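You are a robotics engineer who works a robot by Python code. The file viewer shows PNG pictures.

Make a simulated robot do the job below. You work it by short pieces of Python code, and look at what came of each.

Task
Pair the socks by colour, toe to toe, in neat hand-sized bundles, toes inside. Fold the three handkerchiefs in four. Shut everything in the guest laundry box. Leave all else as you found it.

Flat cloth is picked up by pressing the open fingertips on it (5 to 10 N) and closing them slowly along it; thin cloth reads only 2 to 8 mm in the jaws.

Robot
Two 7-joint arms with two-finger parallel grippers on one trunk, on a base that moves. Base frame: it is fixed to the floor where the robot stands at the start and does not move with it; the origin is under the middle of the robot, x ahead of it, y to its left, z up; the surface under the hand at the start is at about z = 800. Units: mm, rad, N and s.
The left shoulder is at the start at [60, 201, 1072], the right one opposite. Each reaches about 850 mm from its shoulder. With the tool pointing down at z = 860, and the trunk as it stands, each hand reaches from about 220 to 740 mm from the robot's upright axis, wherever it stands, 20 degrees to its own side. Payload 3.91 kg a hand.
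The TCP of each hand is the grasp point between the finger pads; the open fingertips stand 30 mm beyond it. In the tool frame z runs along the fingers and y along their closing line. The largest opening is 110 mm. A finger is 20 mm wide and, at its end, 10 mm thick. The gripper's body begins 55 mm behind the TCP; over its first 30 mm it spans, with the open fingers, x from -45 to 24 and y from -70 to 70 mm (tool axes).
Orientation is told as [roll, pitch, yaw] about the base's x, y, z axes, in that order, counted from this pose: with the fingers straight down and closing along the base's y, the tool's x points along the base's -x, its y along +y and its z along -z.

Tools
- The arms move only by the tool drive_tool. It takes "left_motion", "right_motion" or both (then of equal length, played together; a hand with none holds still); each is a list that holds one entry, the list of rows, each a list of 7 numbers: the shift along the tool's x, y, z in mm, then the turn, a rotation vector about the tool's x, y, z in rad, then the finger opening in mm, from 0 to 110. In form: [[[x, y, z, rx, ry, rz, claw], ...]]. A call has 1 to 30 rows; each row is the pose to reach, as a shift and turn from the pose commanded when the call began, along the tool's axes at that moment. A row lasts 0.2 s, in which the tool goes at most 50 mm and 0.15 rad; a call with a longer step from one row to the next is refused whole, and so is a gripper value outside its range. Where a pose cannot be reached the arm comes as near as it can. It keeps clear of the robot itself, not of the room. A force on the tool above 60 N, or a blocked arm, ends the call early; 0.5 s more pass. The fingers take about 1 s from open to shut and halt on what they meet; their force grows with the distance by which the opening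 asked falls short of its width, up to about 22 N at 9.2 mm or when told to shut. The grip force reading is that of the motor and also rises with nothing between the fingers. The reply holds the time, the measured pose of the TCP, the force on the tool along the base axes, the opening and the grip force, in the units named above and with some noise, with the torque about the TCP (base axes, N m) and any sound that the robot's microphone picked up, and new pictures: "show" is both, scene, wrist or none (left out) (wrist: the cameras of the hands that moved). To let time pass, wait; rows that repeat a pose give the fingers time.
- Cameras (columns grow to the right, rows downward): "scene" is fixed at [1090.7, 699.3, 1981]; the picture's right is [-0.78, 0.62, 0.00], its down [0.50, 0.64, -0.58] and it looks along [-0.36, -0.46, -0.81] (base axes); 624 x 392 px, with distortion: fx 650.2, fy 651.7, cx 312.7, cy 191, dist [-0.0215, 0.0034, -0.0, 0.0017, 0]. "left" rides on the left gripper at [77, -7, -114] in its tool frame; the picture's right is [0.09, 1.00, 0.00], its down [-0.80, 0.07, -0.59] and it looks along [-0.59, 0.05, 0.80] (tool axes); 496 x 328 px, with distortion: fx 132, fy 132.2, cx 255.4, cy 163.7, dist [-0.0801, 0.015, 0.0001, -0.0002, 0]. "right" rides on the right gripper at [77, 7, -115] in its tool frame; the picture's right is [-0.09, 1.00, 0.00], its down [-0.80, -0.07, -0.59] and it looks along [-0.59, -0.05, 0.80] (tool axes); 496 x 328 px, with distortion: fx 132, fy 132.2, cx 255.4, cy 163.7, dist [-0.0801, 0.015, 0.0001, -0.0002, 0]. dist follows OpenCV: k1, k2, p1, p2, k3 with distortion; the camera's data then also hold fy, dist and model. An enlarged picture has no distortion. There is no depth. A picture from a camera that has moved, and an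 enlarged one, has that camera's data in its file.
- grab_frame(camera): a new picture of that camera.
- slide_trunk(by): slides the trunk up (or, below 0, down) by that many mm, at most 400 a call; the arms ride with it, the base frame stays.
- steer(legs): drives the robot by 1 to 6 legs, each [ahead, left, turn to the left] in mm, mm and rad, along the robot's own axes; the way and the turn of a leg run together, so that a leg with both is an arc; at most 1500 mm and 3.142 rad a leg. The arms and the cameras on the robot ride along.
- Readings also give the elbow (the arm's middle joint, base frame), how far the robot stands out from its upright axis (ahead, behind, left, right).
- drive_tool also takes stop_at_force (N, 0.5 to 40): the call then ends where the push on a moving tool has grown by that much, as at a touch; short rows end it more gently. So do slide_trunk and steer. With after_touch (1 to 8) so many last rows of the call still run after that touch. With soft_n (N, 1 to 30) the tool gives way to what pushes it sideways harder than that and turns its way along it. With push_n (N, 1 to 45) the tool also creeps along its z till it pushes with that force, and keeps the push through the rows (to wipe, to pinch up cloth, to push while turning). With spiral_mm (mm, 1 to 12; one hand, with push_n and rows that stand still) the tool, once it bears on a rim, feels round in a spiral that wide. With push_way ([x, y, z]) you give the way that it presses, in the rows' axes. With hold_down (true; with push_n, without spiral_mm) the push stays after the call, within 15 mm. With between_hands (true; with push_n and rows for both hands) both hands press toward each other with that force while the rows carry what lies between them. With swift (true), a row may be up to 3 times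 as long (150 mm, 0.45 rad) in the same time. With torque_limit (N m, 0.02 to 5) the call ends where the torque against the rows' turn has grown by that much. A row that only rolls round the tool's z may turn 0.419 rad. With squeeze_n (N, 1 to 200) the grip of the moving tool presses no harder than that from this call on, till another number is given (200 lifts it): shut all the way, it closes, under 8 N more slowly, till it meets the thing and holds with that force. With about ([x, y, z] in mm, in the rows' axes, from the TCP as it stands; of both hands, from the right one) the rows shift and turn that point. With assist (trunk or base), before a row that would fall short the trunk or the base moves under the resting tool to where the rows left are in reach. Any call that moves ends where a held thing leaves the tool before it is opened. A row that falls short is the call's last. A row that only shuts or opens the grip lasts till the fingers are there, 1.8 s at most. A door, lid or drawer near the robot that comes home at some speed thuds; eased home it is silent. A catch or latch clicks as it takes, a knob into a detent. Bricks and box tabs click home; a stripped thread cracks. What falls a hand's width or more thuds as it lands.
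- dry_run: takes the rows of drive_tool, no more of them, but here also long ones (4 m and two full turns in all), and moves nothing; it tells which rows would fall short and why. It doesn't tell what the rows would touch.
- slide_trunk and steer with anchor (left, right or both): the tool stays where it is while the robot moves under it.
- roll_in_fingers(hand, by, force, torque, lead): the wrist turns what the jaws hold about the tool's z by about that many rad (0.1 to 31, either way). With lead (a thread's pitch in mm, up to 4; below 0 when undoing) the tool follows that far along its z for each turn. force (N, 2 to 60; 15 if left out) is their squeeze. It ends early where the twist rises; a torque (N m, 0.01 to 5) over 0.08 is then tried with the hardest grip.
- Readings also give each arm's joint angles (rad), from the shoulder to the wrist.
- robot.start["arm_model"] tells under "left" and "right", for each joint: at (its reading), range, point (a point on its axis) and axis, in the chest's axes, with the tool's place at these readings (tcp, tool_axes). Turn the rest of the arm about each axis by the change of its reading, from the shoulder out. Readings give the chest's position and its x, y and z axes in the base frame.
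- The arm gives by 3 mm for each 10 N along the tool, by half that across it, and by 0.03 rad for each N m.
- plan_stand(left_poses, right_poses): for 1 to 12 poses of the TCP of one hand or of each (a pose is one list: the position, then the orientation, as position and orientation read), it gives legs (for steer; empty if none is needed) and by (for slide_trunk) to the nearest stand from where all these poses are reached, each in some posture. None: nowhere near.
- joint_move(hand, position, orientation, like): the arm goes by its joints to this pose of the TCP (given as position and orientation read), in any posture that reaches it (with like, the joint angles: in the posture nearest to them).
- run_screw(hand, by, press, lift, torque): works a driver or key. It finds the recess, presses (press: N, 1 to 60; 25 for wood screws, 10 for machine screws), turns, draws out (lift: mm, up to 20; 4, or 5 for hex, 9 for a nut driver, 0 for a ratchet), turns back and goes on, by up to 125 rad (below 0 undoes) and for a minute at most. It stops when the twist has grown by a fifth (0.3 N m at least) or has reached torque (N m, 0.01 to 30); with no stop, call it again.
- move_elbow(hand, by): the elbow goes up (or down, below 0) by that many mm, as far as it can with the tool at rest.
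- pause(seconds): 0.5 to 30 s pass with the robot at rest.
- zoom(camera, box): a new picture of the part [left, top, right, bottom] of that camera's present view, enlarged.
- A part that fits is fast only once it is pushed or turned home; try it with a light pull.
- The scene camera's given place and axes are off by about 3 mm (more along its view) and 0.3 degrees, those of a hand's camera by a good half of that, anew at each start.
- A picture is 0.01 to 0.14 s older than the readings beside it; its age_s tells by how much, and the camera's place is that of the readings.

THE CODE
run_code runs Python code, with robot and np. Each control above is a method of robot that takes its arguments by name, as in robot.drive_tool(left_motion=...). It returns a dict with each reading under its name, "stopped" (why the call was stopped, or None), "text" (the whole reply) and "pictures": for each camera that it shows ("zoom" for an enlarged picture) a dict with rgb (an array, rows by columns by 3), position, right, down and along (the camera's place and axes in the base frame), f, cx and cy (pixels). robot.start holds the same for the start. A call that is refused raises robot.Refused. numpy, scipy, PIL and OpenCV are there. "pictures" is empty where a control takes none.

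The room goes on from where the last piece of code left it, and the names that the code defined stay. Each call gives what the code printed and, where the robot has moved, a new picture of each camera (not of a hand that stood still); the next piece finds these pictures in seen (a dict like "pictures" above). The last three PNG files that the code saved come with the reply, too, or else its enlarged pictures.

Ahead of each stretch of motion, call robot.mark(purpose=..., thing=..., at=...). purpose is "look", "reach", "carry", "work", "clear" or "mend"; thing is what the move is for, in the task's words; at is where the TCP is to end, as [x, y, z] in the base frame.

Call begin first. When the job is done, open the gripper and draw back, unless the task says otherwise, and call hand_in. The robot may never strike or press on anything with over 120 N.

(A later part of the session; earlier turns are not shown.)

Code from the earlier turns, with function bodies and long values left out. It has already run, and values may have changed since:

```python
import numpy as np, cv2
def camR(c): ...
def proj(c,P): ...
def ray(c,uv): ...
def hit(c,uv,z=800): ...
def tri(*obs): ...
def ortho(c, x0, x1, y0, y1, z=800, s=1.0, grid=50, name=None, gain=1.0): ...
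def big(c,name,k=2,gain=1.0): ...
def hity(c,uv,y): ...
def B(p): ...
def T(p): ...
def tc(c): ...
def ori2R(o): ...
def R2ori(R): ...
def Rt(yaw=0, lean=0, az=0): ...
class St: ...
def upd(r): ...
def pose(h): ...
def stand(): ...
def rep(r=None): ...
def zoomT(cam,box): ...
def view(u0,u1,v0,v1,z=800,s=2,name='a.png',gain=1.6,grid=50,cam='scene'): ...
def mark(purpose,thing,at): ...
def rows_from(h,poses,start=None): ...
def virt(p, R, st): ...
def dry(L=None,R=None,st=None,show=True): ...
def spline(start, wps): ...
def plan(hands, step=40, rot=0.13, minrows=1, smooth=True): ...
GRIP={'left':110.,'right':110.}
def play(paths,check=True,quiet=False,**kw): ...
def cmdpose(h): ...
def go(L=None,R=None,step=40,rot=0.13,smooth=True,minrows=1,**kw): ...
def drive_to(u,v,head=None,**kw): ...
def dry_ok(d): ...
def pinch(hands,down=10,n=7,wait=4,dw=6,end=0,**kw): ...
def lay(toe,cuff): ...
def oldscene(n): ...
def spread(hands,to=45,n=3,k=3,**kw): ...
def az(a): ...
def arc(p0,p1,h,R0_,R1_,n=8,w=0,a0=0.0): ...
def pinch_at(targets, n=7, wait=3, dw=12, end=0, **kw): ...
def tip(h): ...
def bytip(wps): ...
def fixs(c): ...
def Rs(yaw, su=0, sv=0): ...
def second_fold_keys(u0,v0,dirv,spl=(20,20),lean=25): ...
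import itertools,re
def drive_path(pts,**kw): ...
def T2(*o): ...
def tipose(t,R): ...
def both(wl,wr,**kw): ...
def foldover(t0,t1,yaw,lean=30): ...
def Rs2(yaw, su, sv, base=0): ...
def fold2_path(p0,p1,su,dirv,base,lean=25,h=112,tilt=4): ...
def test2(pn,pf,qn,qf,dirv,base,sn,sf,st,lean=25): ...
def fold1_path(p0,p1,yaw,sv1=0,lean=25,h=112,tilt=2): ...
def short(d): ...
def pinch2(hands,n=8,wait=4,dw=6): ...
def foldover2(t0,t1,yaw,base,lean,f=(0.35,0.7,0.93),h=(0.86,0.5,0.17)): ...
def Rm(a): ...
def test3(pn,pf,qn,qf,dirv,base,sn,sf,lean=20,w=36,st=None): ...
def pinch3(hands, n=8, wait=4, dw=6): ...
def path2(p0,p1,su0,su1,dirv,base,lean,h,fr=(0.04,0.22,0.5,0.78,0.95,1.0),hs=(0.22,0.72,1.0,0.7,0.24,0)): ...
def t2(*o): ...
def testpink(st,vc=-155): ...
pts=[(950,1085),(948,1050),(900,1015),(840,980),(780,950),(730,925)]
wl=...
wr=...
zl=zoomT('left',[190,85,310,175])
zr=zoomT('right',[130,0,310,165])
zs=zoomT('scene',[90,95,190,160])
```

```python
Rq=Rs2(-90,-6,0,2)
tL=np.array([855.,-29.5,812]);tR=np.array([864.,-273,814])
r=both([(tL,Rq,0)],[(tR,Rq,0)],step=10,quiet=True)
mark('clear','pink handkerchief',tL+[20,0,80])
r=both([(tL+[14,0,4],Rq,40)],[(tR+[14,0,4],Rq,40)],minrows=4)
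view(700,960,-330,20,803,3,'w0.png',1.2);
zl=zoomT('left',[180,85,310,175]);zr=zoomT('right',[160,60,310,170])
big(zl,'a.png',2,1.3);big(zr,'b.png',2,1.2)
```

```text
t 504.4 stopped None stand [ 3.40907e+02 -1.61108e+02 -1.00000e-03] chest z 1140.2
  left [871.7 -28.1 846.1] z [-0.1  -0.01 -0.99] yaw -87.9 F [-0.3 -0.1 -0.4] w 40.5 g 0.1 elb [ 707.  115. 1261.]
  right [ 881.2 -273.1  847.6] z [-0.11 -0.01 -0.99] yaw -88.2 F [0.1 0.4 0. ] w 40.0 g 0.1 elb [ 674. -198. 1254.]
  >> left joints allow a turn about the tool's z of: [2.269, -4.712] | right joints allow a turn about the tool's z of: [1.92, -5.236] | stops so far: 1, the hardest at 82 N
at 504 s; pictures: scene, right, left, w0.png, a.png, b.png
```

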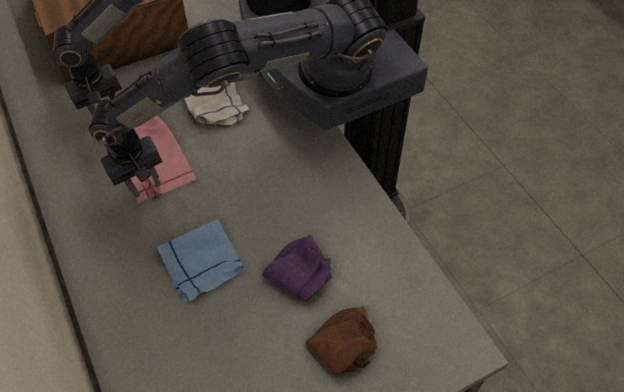

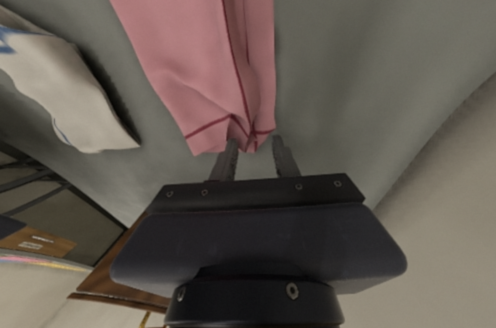

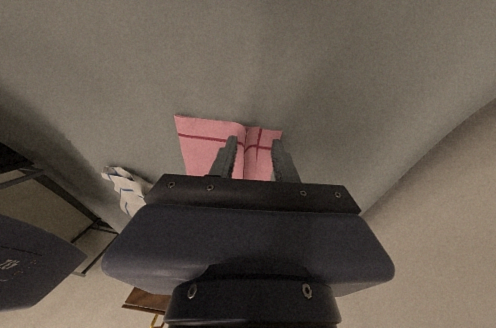

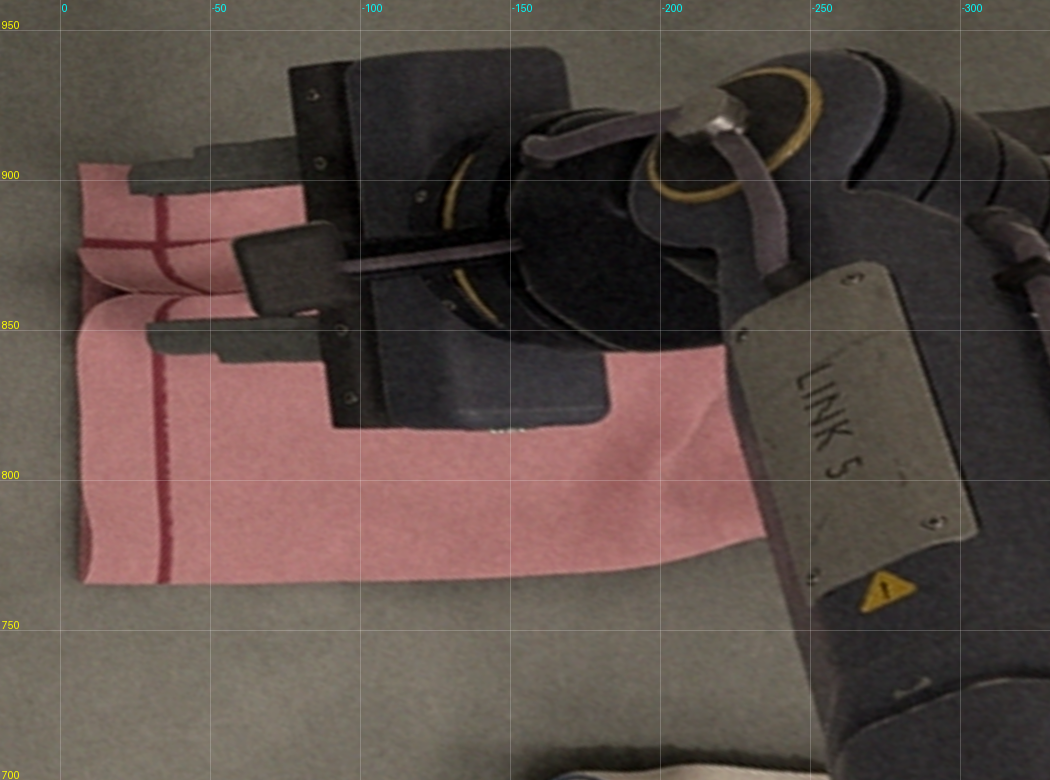

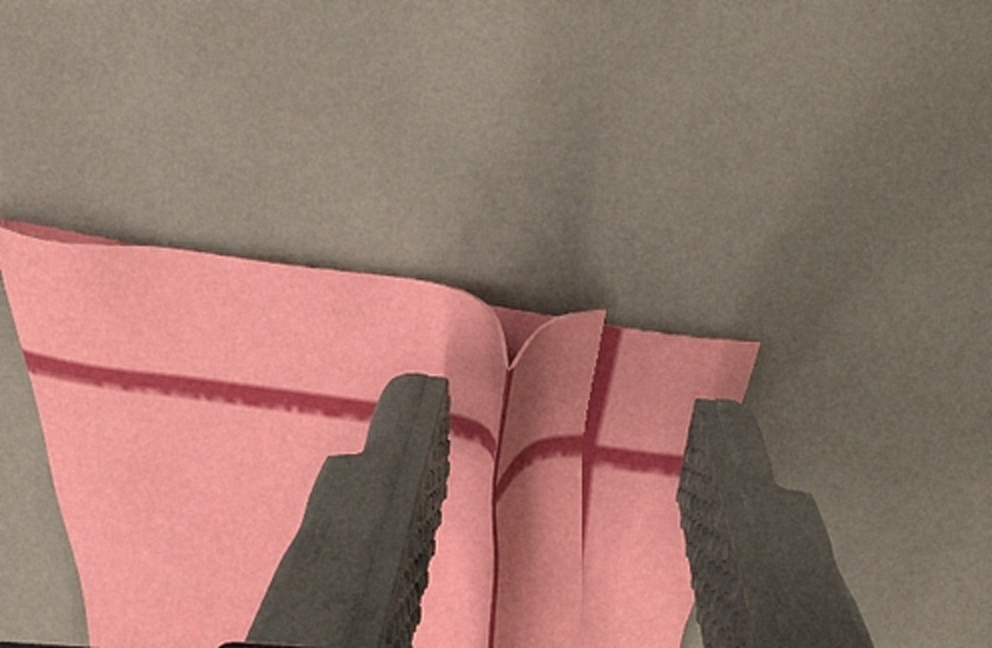

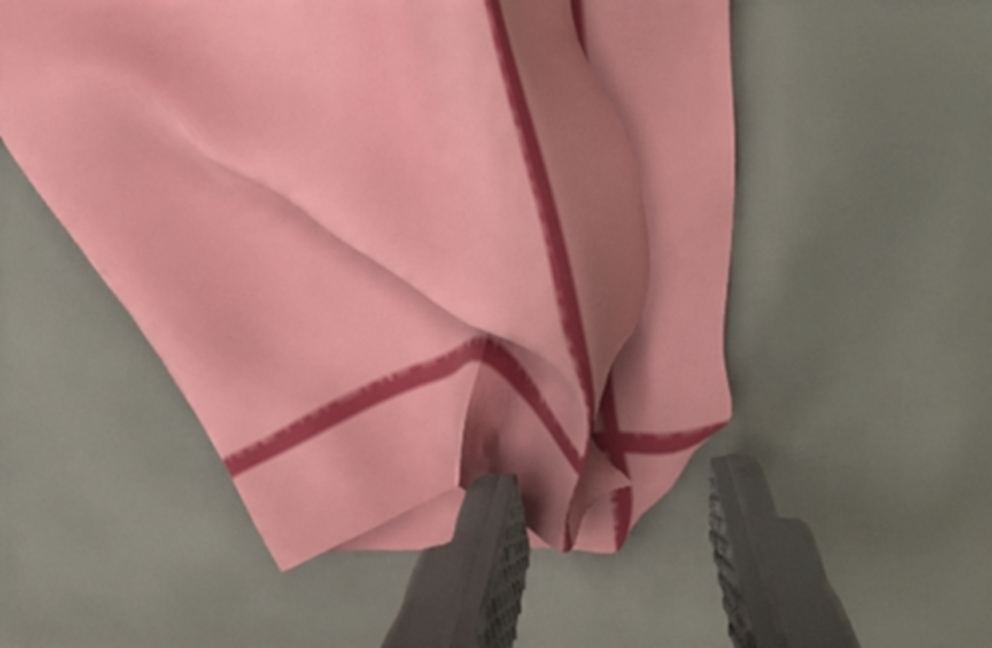

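```python
view(800,920,-90,0,806,5,'a.png',1.3,cam='left');
view(770,920,-310,-150,806,4,'b.png',1.2,cam='right');
print(tip('left'),tip('right'))
```

```text
[868.53924646 -28.34535017 816.26559605] [ 877.90959631 -273.22930611  817.7813767 ]
at 504 s; pictures: a.png, b.png
```

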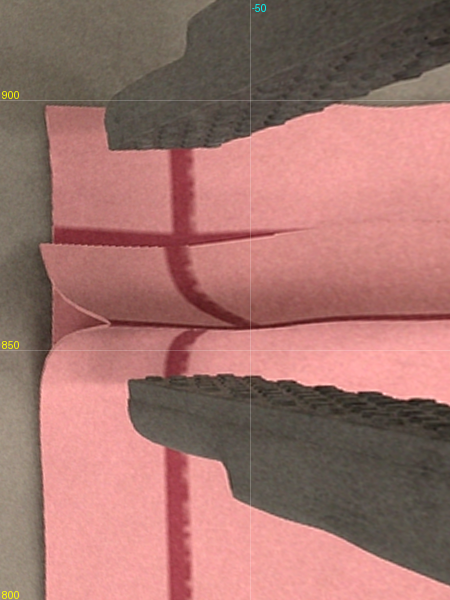

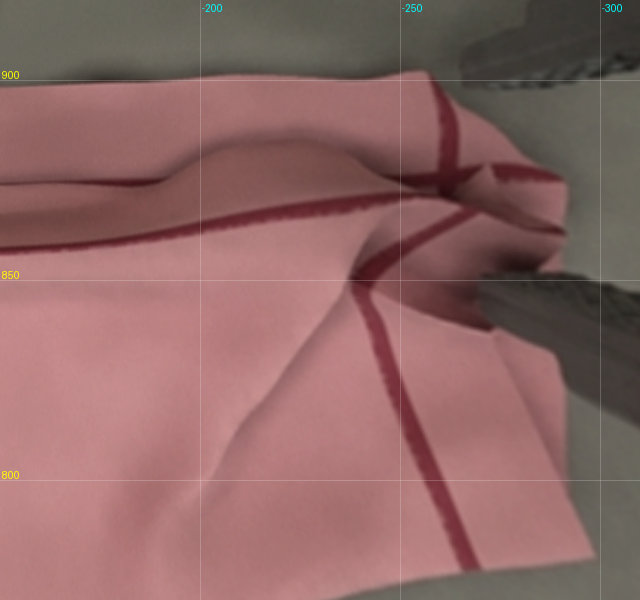

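```python
Rv=Rs2(-90,0,0,1);Rv2=Rs2(-90,0,0,5)
sL=np.array([855.,-38,804.]);sR=np.array([864.5,-214,804.])
mark('work','pink handkerchief',sL+[14,0,28])
r=both([(np.array([864.,-30,834]),Rq,36),(sL+[0,0,26],Rv,15),(sL+[0,0,10],Rv,14),(sL,Rv,14)],
       [(np.array([876.,-270,838]),Rq,36),(sR+[0,-3,30],Rv2,15),(sR+[0,0,10],Rv2,15),(sR,Rv2,15)],step=[12,18,8,6])
view(800,920,-90,0,804,5,'a.png',1.3,cam='left');
view(770,920,-310,-150,804,4,'b.png',1.2,cam='right');
```

```text
t 506.6 stopped None stand [ 3.40907e+02 -1.61108e+02 -1.00000e-03] chest z 1139.8
  left [855.3 -38.5 834.4] z [ 0.    0.01 -1.  ] yaw -89.0 F [-0.3 -0.1 -0.1] w 14.6 g 0.0 elb [ 704.  104. 1275.]
  right [ 864.6 -213.6  833.2] z [-0. -0. -1.] yaw -85.1 F [0.3 0.1 0.3] w 15.4 g 0.1 elb [ 646. -162. 1258.]
  >> left joints allow a turn about the tool's z of: [2.443, -3.84] | right joints allow a turn about the tool's z of: [1.92, -5.411] | stops so far: 1, the hardest at 82 N
at 507 s; pictures: scene, right, left, a.png, b.png
```

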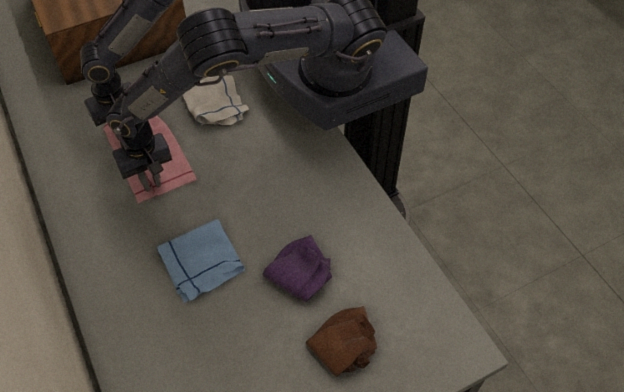

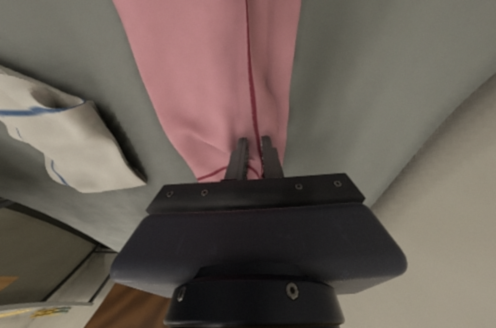

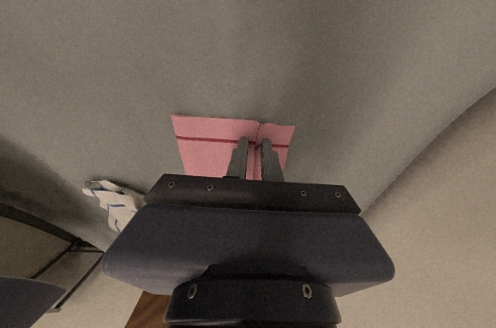

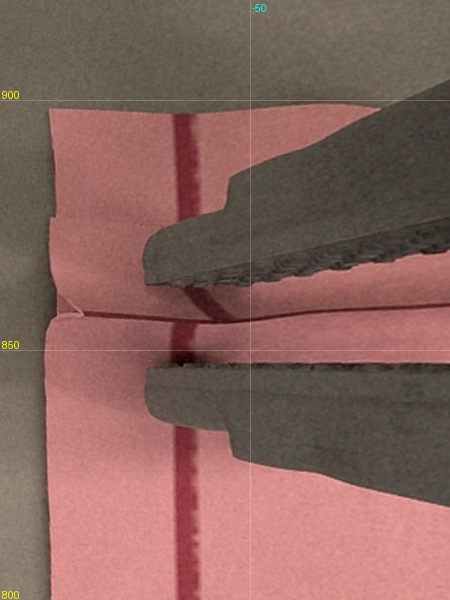

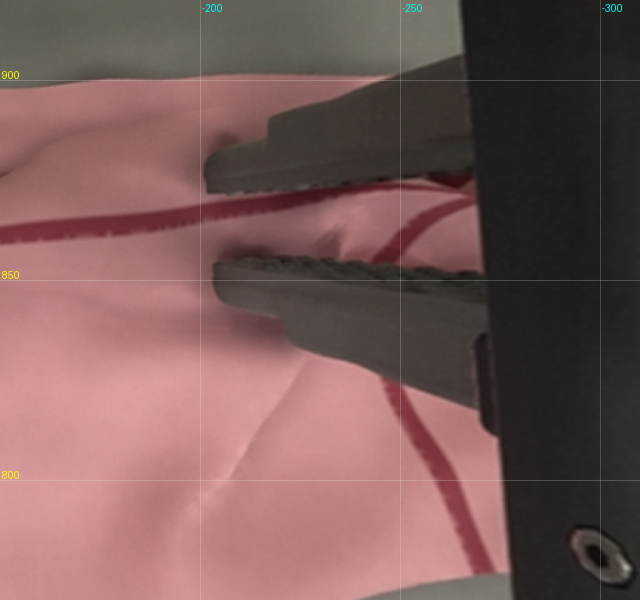

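```python
p,R,_=pose('left')
ps=[(p,R,14)]*3+[(p+[a*10.5,0,0],R,14+21*a) for a in (0.25,0.5,0.75,1.0)]+[(p+[10.5,0,0],R,35)]
r=upd(robot.drive_tool(left_motion=[rows_from('left',ps)],push_n=3));GRIP['left']=35;rep(r)
view(800,920,-90,0,803,5,'a.png',1.3,cam='left');
view(770,920,-310,-150,804,4,'b.png',1.2,cam='right');
```

```text
t 508.7 stopped None stand [ 3.40907e+02 -1.61108e+02 -1.00000e-03] chest z 1139.8
  left [865.6 -38.3 833.4] z [-0.  0. -1.] yaw -89.0 F [-0.3  0.  -0.4] w 35.2 g 0.1 elb [ 707.  105. 1268.]
  right [ 864.6 -213.7  833.6] z [-0. -0. -1.] yaw -85.1 F [0.5 0.1 0. ] w 15.4 g 0.0 elb [ 646. -162. 1259.]
  >> left joints allow a turn about the tool's z of: [2.269, -3.84] | stops so far: 1, the hardest at 82 N
at 509 s; pictures: scene, left, a.png, b.png
```

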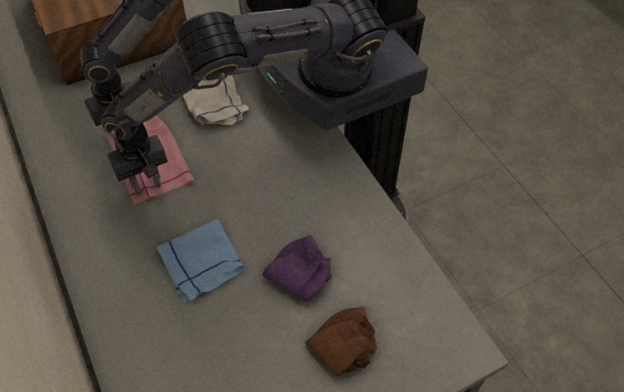

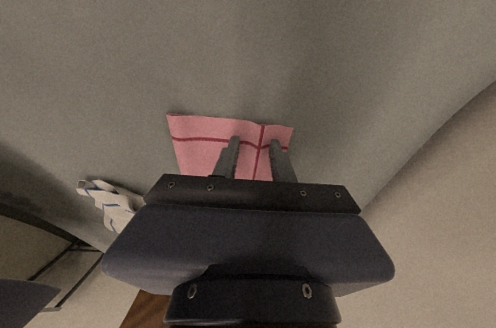

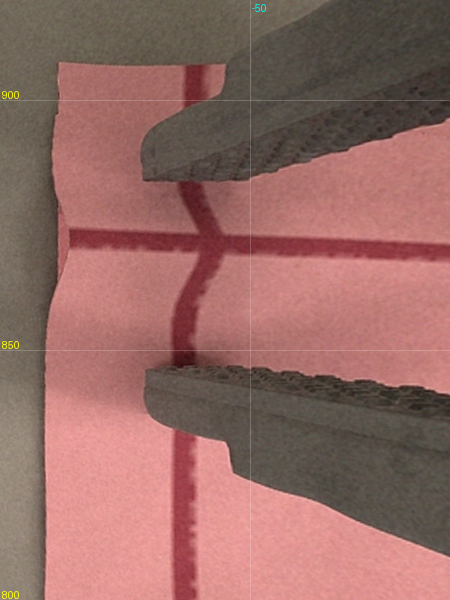

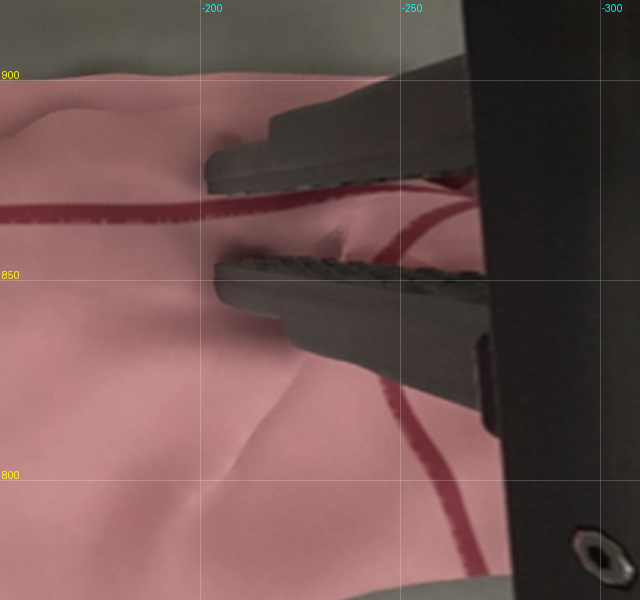

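```python
def midpath(u,su,v0,dirv,base=0,w=34):
    P=lambda dv,z:np.array([u-dirv*dv*np.sin(np.radians(base)),v0+dirv*dv,z])
    return [(P(0,850),Rs2(0,su,0,base),w),(P(0,805),Rs2(0,su,0,base),w),(P(0,880),Rs2(0,su,0,base),0),(P(-15,965),Rs2(0,su,0,base),0),(P(15,925),Rs2(0,su,-10*dirv,base),0),(P(65,888),Rs2(0,su,-20*dirv,base),0),(P(112,848),Rs2(0,su,-30*dirv,base),0),(P(150,816),Rs2(0,su,-35*dirv,base),0)]
def tst(L,R,st=None):
    d=dry(L=bytip(L) if L else None,R=bytip(R) if R else None,st=st,show=False)
    return ' | '.join(re.sub(r'; (no clear|another|the last).*','',l).replace(' hand would fall short','') for l in d['text'].split('\n'))[:300]
for dirv in (1,-1):
    n=midpath(783,16,-151,dirv);f=midpath(890,-14,-151,dirv)
    print(dirv,'left near:',tst(n,f),'|| right near:',tst(f,n))
```

```text
1 left near: right: row 7, 8 (row 7: joint 4 at its end (1 is at the shoulder); short by 63.0 mm and 0.157 rad || right near: every row is in reach
-1 left near: every row is in reach || right near: left: row 7, 8 (row 7: joint 4 at its end (1 is at the shoulder); short by 52.0 mm and 0.157 rad
at 509 s; pictures: scene
```

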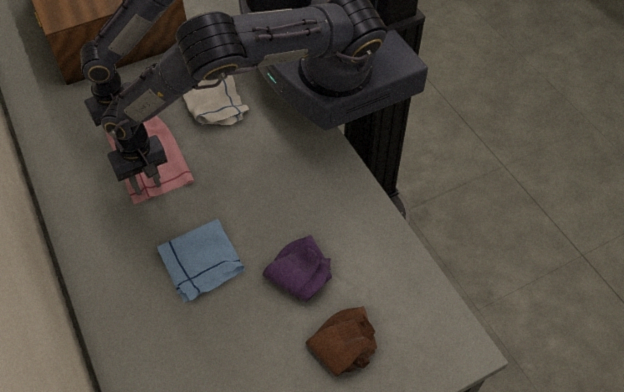

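```python
Rn=Rs2(0,16,0,0);Rf=Rs2(0,-14,0,0)
mark('reach','pink handkerchief',[900,-151,890])
tl=tip('left');tr=tip('right')
wl=[(tl+[0,0,20],Rs(-89),35),(np.array([890.,-50,868]),Rs(-45,-7,0),35),(np.array([900.,-150,868]),Rf,35)]
wr=[(tr+[0,0,20],Rs(-85),15),(np.array([800.,-215,868]),Rs(-42,10,0),25),(np.array([776.,-152,868]),Rn,35)]
r=both(wl,wr,step=[14,40,40])
view(730,940,-320,20,803,3,'a.png',1.3,cam='left');
view(730,940,-320,20,803,3,'b.png',1.1,cam='right');
view(730,940,-320,20,803,3,'c.png',1.2);
```

```text
t 512.2 stopped None stand [ 3.40907e+02 -1.61108e+02 -1.00000e-03] chest z 1141.0
  left [ 907.5 -150.6  896.7] z [-0.24  0.   -0.97] yaw 0.0 F [-0.1  0.2  0.1] w 35.2 g 0.1 elb [ 717.  -15. 1247.]
  right [ 767.4 -152.9  896.5] z [ 0.28  0.   -0.96] yaw -0.1 F [ 0.4 -0.3 -0.2] w 35.4 g 0.1 elb [ 558. -168. 1368.]
  >> left joints allow a turn about the tool's z of: [3.665, -2.793] | right joints allow a turn about the tool's z of: [3.491, -4.712] | stops so far: 1, the hardest at 82 N
at 512 s; pictures: scene, right, left, a.png, b.png, c.png
```

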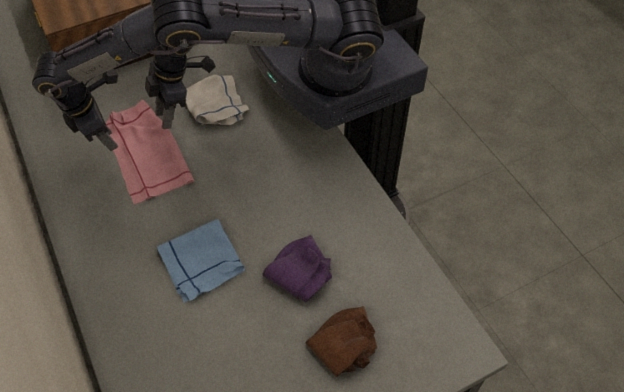

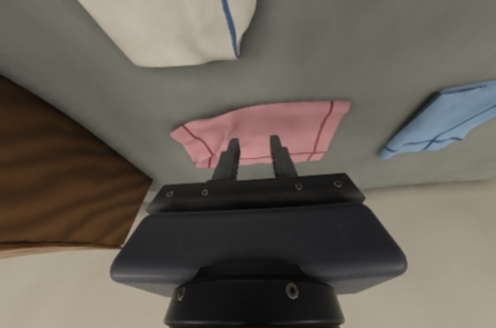

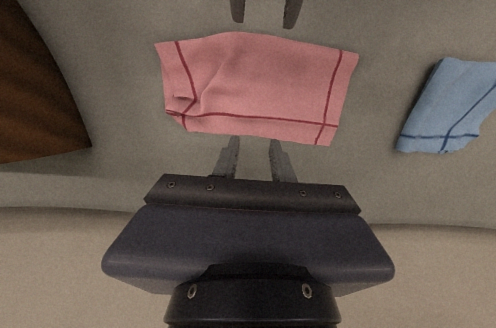

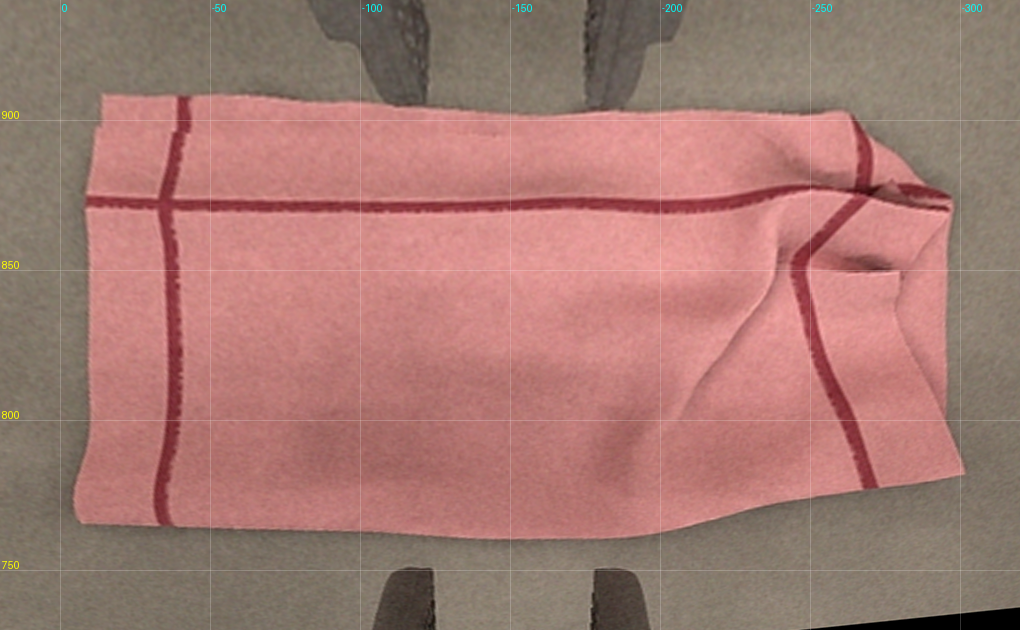

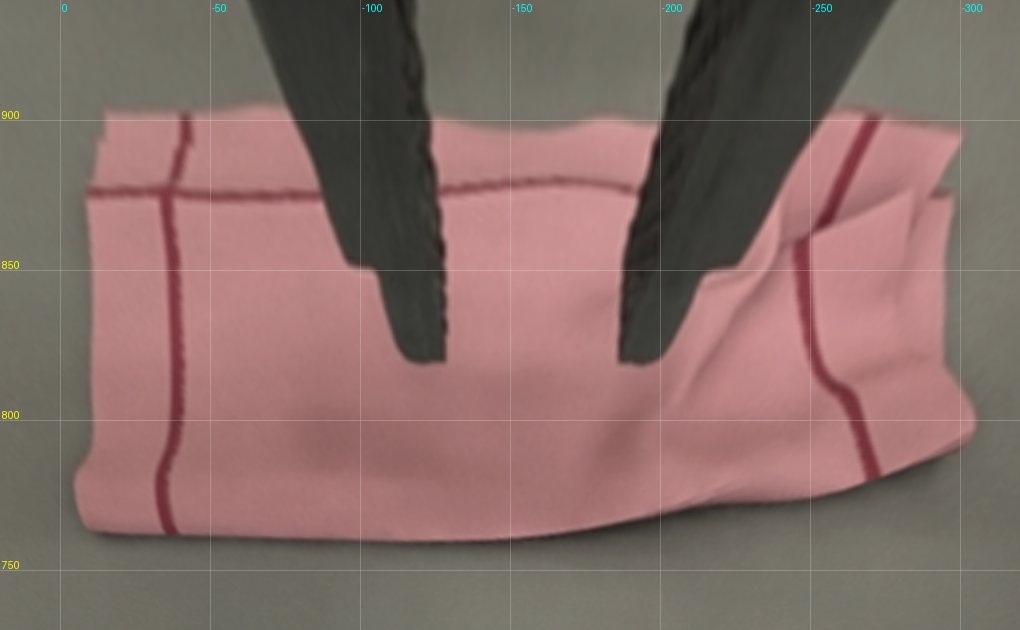

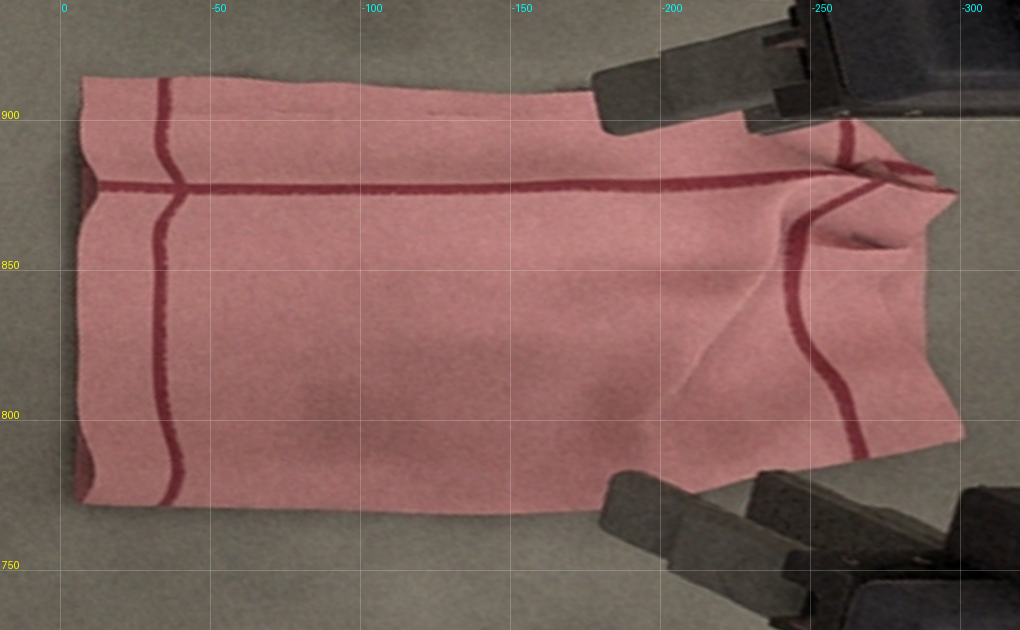

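```python
Rn=Rs2(0,15,0,-1);Rf=Rs2(0,-15,0,-1)
mn=np.array([780.,-152,806.]);mf=np.array([890.5,-153.5,806.])
mark('reach','pink handkerchief',mf+[8,0,28])
r=both([(mf+[2,0,20],Rf,35),(mf,Rf,35)],[(mn+[-2,0,22],Rn,35),(mn,Rn,35)],step=[22,7],quiet=True)
view(860,930,-200,-110,802,7,'a.png',1.4,cam='left');
view(740,820,-200,-110,802,7,'b.png',1.2,cam='right');
rep();print(tip('left'),tip('right'))
```

```text
t 513.7 stopped None stand [ 3.40907e+02 -1.61108e+02 -1.00000e-03] chest z 1140.9
  left [ 898.4 -153.2  834.9] z [-0.26  0.   -0.97] yaw -1.1 F [-0.1 -0.2 -0.2] w 35.2 g 0.1 elb [ 727.  -22. 1210.]
  right [ 772.1 -152.2  834.8] z [ 0.26 -0.   -0.97] yaw -0.8 F [0.5 0.1 0. ] w 35.4 g 0.0 elb [ 599. -158. 1323.]
  >> left joints allow a turn about the tool's z of: [3.665, -2.618] | right joints allow a turn about the tool's z of: [3.491, -4.887] | stops so far: 1, the hardest at 82 N
[ 890.78378437 -153.086979    805.89299183] [ 779.97968814 -152.26746529  805.84722497]
at 514 s; pictures: scene, right, left, a.png, b.png
```

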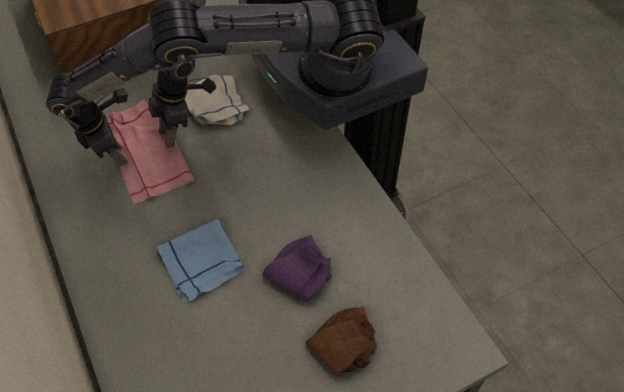

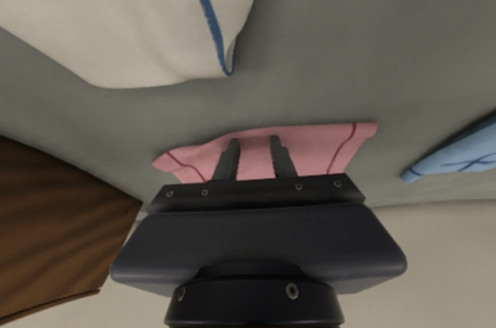

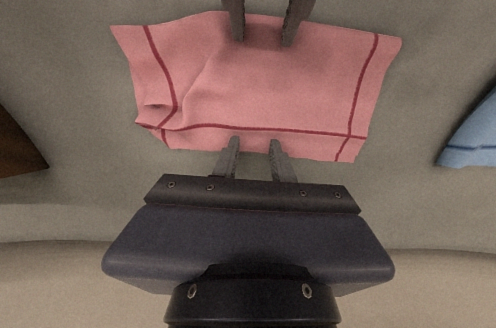

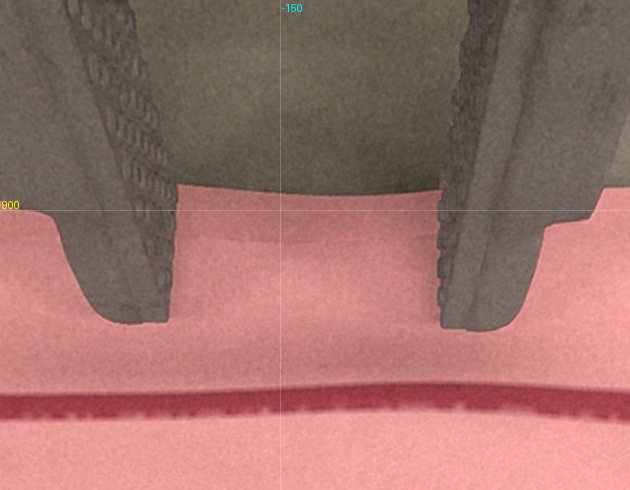

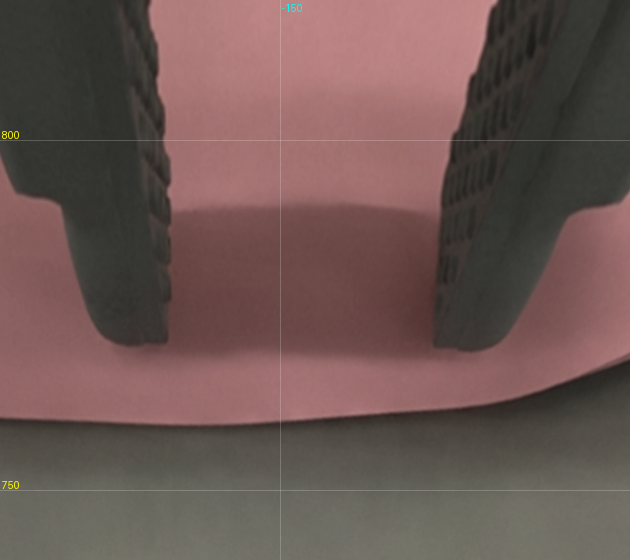

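```python
mark('work','pink handkerchief',mf+[8,0,26])
r=pinch2(['left','right'],n=8,wait=4,dw=6)
zl=zoomT('left',[190,10,330,175]);big(zl,'a.png',2,1.3)
zr=zoomT('right',[210,105,300,175]);big(zr,'b.png',2,1.3)
zs=zoomT('scene',[95,115,195,185]);big(zs,'c.png',2,1.3)
```

```text
t 521.9 stopped None stand [ 3.40907e+02 -1.61108e+02 -1.00000e-03] chest z 1141.0
  left [ 897.1 -154.   832.5] z [-0.25  0.   -0.97] yaw -0.9 F [-0.1  0.7  8.5] w 1.8 g 19.2 elb [ 727.  -23. 1208.]
  right [ 774.3 -150.9  832.5] z [ 0.26 -0.01 -0.97] yaw -0.7 F [1.2 0.  9.2] w 1.9 g 21.1 elb [ 600. -155. 1320.]
  >> left joints allow a turn about the tool's z of: [3.665, -2.443] | right joints allow a turn about the tool's z of: [3.491, -4.887] | stops so far: 1, the hardest at 82 N
['left_mean force: [0.15, 0.5, 8.07]', 'right_mean force: [-0.19, 0.03, 7.8]']
at 522 s; pictures: scene, right, left, a.png, b.png, c.png
```

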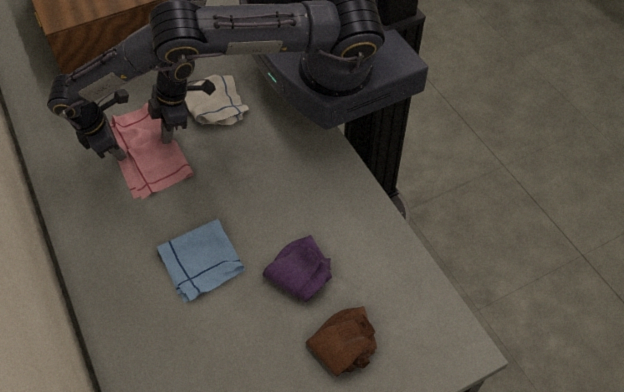

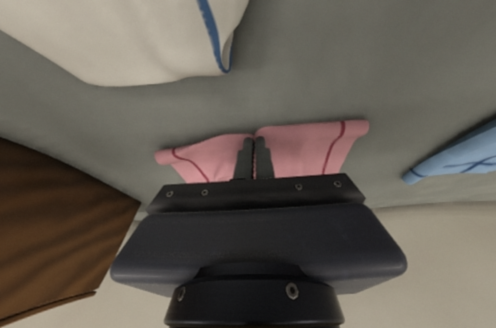

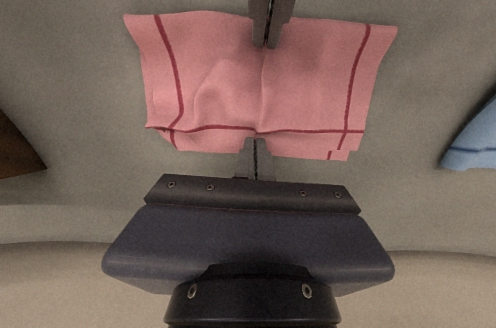

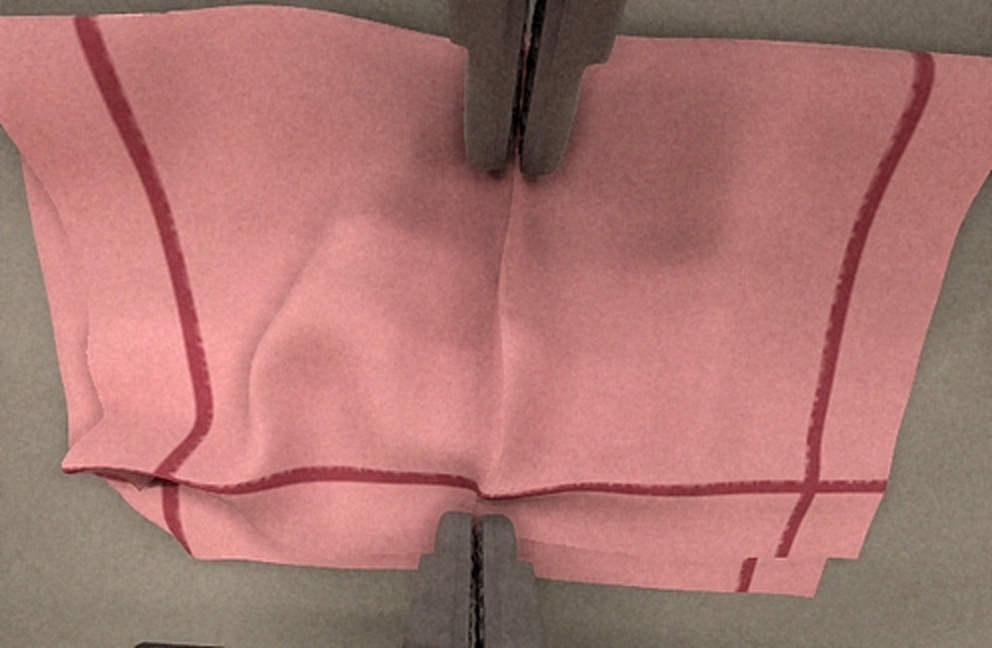

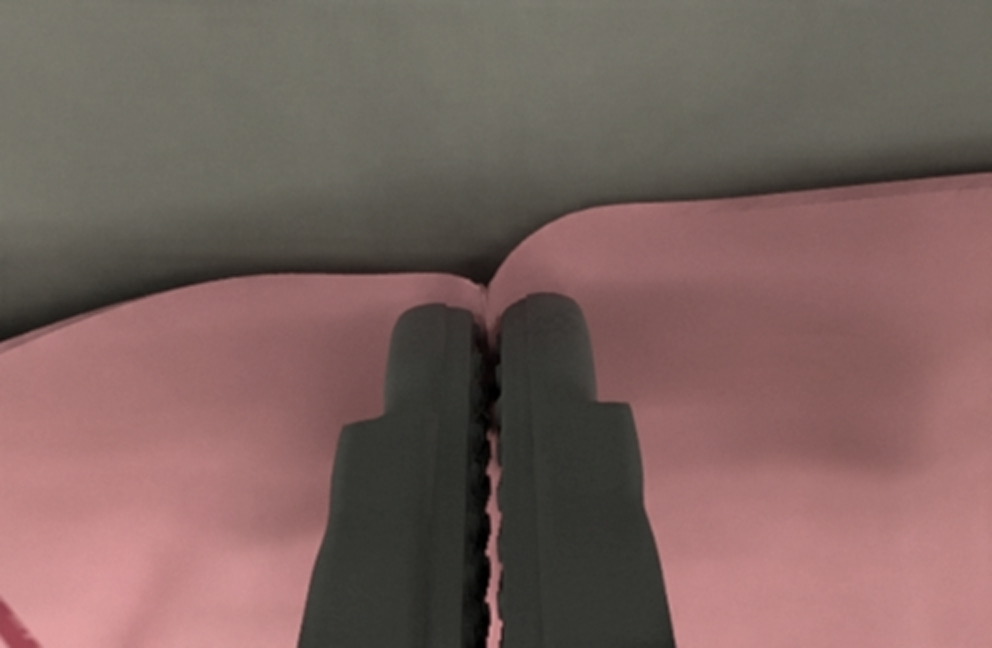

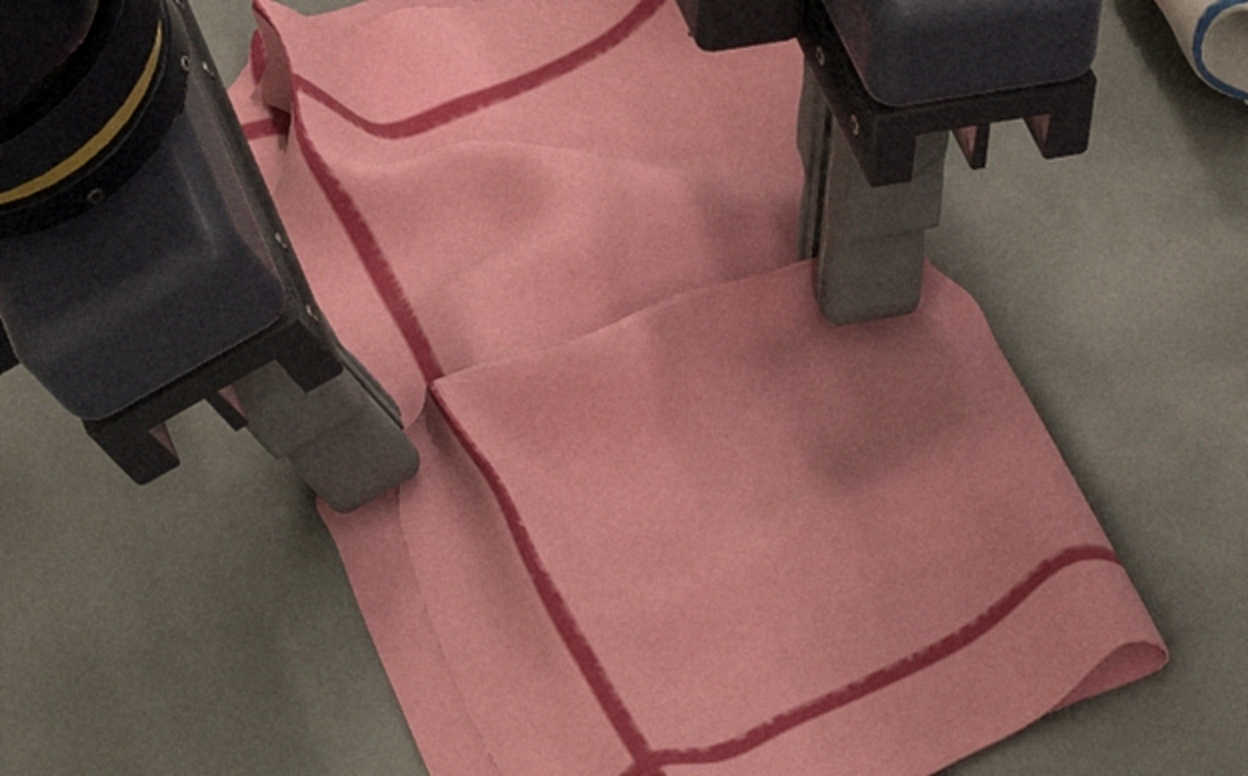

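```python
tl=tip('left');tr=tip('right');print(tl,tr)
mark('work','pink handkerchief',[897,-165,995])
wl=[(tl+[0,0,15],Rf,0),(tl+[0,-3,80],Rf,0),(np.array([889.,-165,968]),Rf,0)]
wr=[(tr+[0,0,15],Rn,0),(tr+[0,-3,80],Rn,0),(np.array([782.,-163,968]),Rn,0)]
r=both(wl,wr,step=[8,18,20])
zl=zoomT('left',[190,10,330,175]);big(zl,'a.png',2,1.3)
zr=zoomT('right',[210,95,300,175]);big(zr,'b.png',2,1.3)
zs=zoomT('scene',[75,75,205,175]);big(zs,'c.png',2,1.3)
```

```text
[ 889.45420122 -154.00798506  803.48542447] [ 782.182018   -151.09847133  803.54735526]
t 524.7 stopped None stand [ 3.40907e+02 -1.61108e+02 -1.00000e-03] chest z 1140.9
  left [ 898.  -164.7  996.3] z [-0.27  0.   -0.96] yaw -0.9 F [-0.3 -0.3  0. ] w 1.8 g 19.0 elb [ 696.  -17. 1297.]
  right [ 773.8 -163.5  996.8] z [ 0.25 -0.01 -0.97] yaw -1.2 F [0.4 0.1 0. ] w 1.9 g 21.2 elb [ 505. -200. 1419.]
  >> left joints allow a turn about the tool's z of: [3.665, -2.618] | right joints allow a turn about the tool's z of: [3.316, -4.363] | stops so far: 1, the hardest at 82 N
at 526 s; pictures: scene, right, left, a.png, b.png, c.png
```

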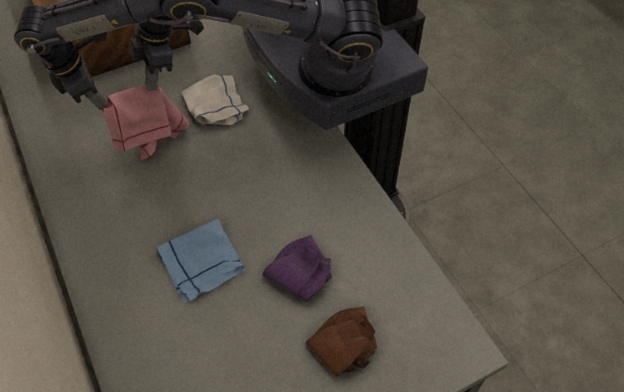

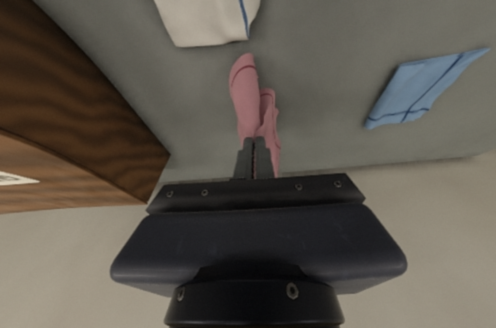

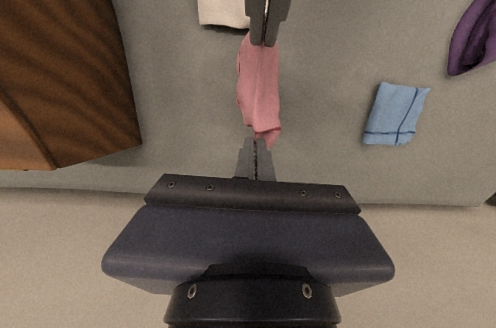

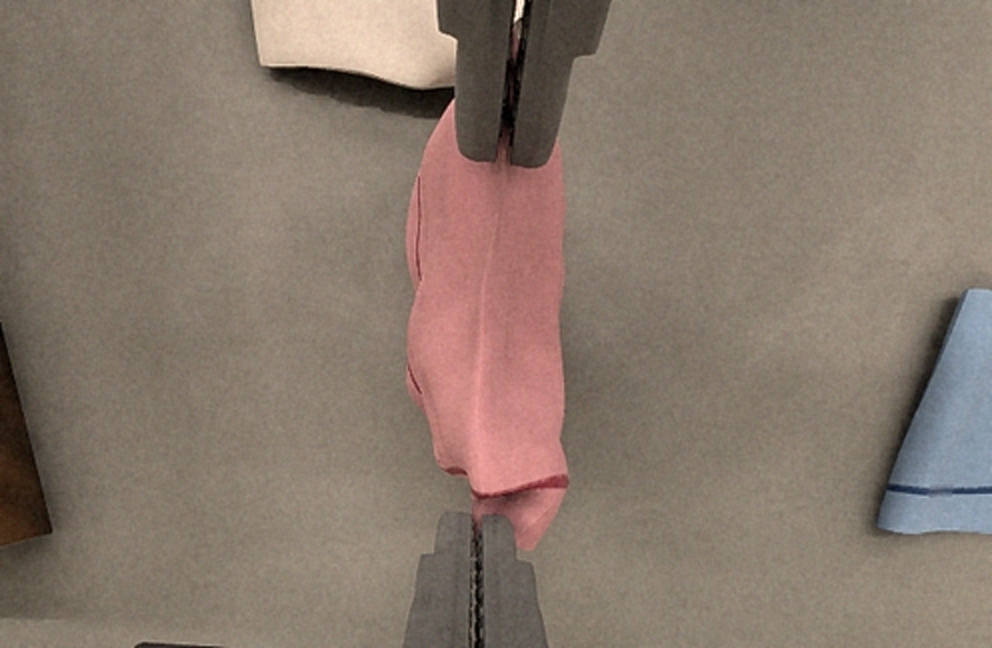

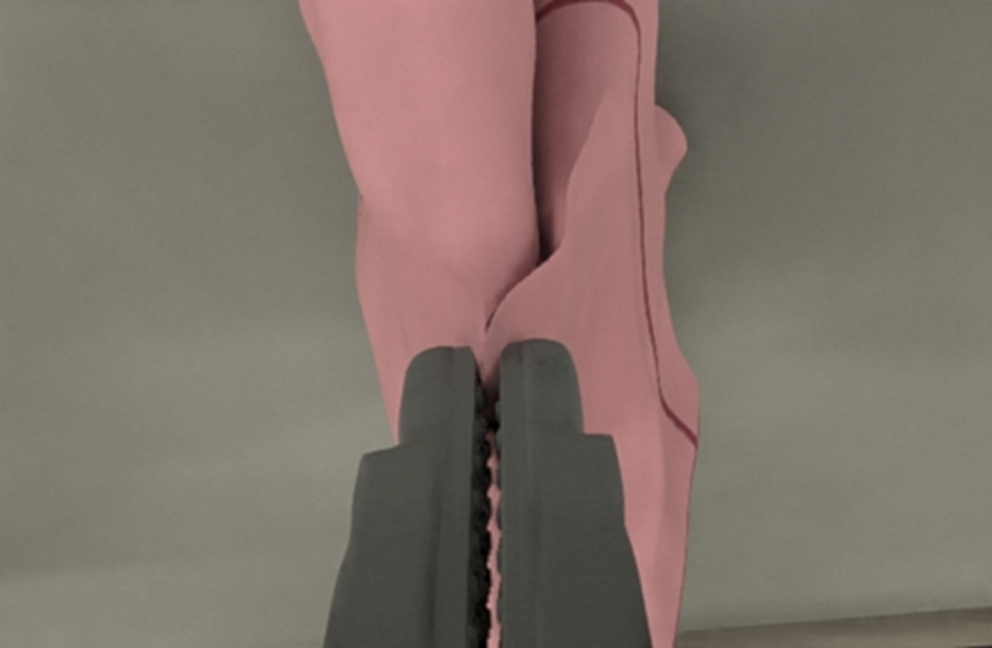

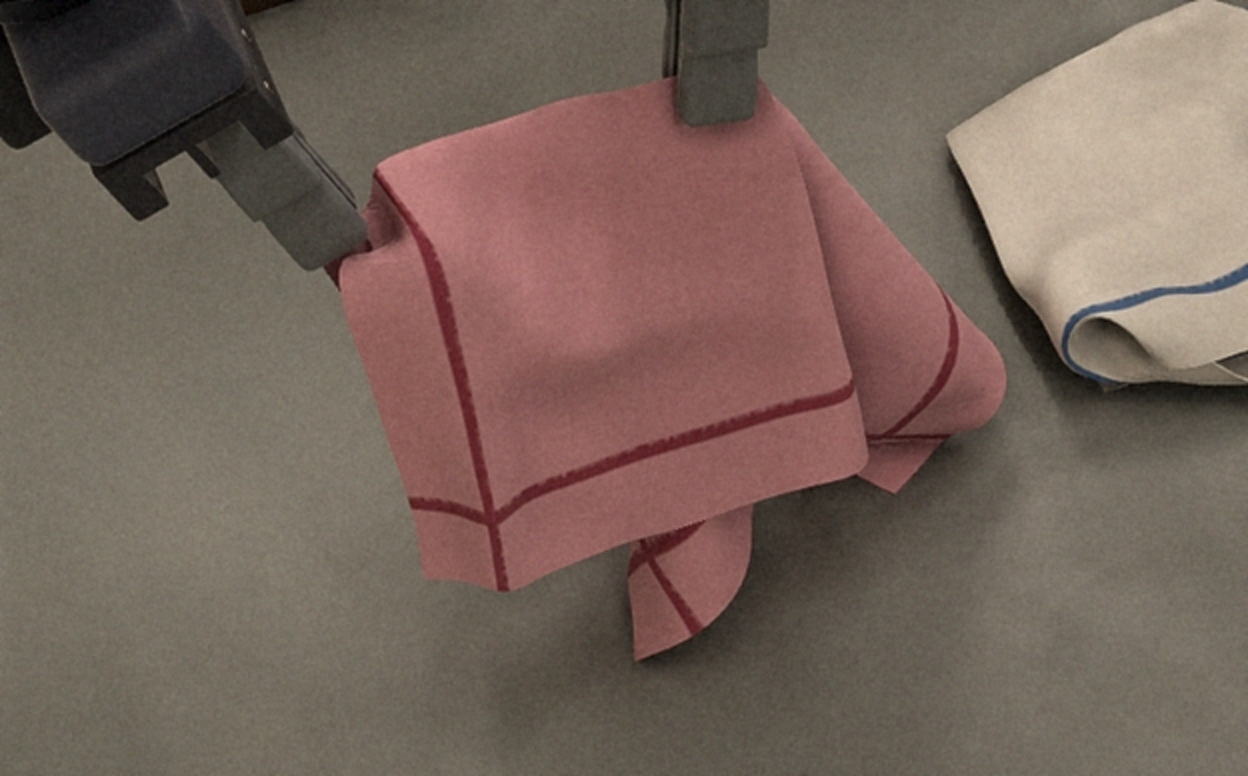

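```python
def lay2(u,su,pts): return [(np.array([u,v,z]),Rs2(0,su,sv,0),0) for v,z,sv in pts]
pts=[(-110,995,0),(-25,990,0),(-35,945,4),(-80,905,10),(-130,865,16),(-175,830,20),(-195,814,20)]
wl=lay2(889.,-15,pts);wr=lay2(782.,15,pts)
print(tst(wl,wr))
```

```text
every row is in reach
at 526 s; pictures: scene
```

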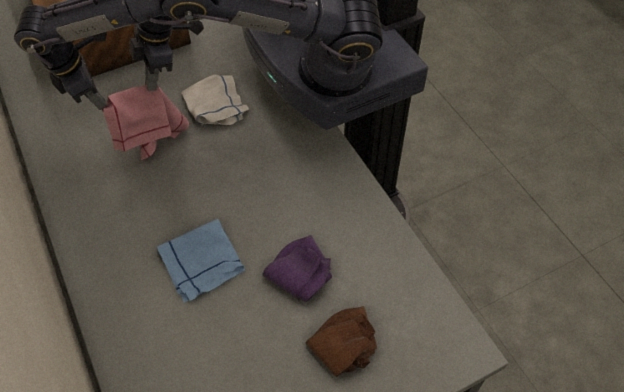

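```python
mark('mend','pink handkerchief',[897,-205,842])
r=both(wl,wr,step=[35,35,22,22,22,20,14])
view(700,960,-260,80,803,3,'c.png',1.2);
view(700,960,-260,80,803,3,'a.png',1.3,cam='left');
```

```text
t 530.1 stopped None stand [ 3.40907e+02 -1.61108e+02 -1.00000e-03] chest z 1140.6
  left [ 897.1 -205.1  840.9] z [-0.25  0.33 -0.91] yaw 0.1 F [-0.1  0.1 -0.2] w 1.8 g 18.7 elb [ 701. -115. 1143.]
  right [ 774.3 -206.   841.2] z [ 0.26  0.34 -0.9 ] yaw 0.3 F [ 0.2 -0.2  2.2] w 1.9 g 20.7 elb [ 690. -389. 1317.]
  >> left joints allow a turn about the tool's z of: [3.665, -2.443] | right joints allow a turn about the tool's z of: [4.887, -4.712] | stops so far: 1, the hardest at 82 N
at 530 s; pictures: scene, right, left, c.png, a.png
```

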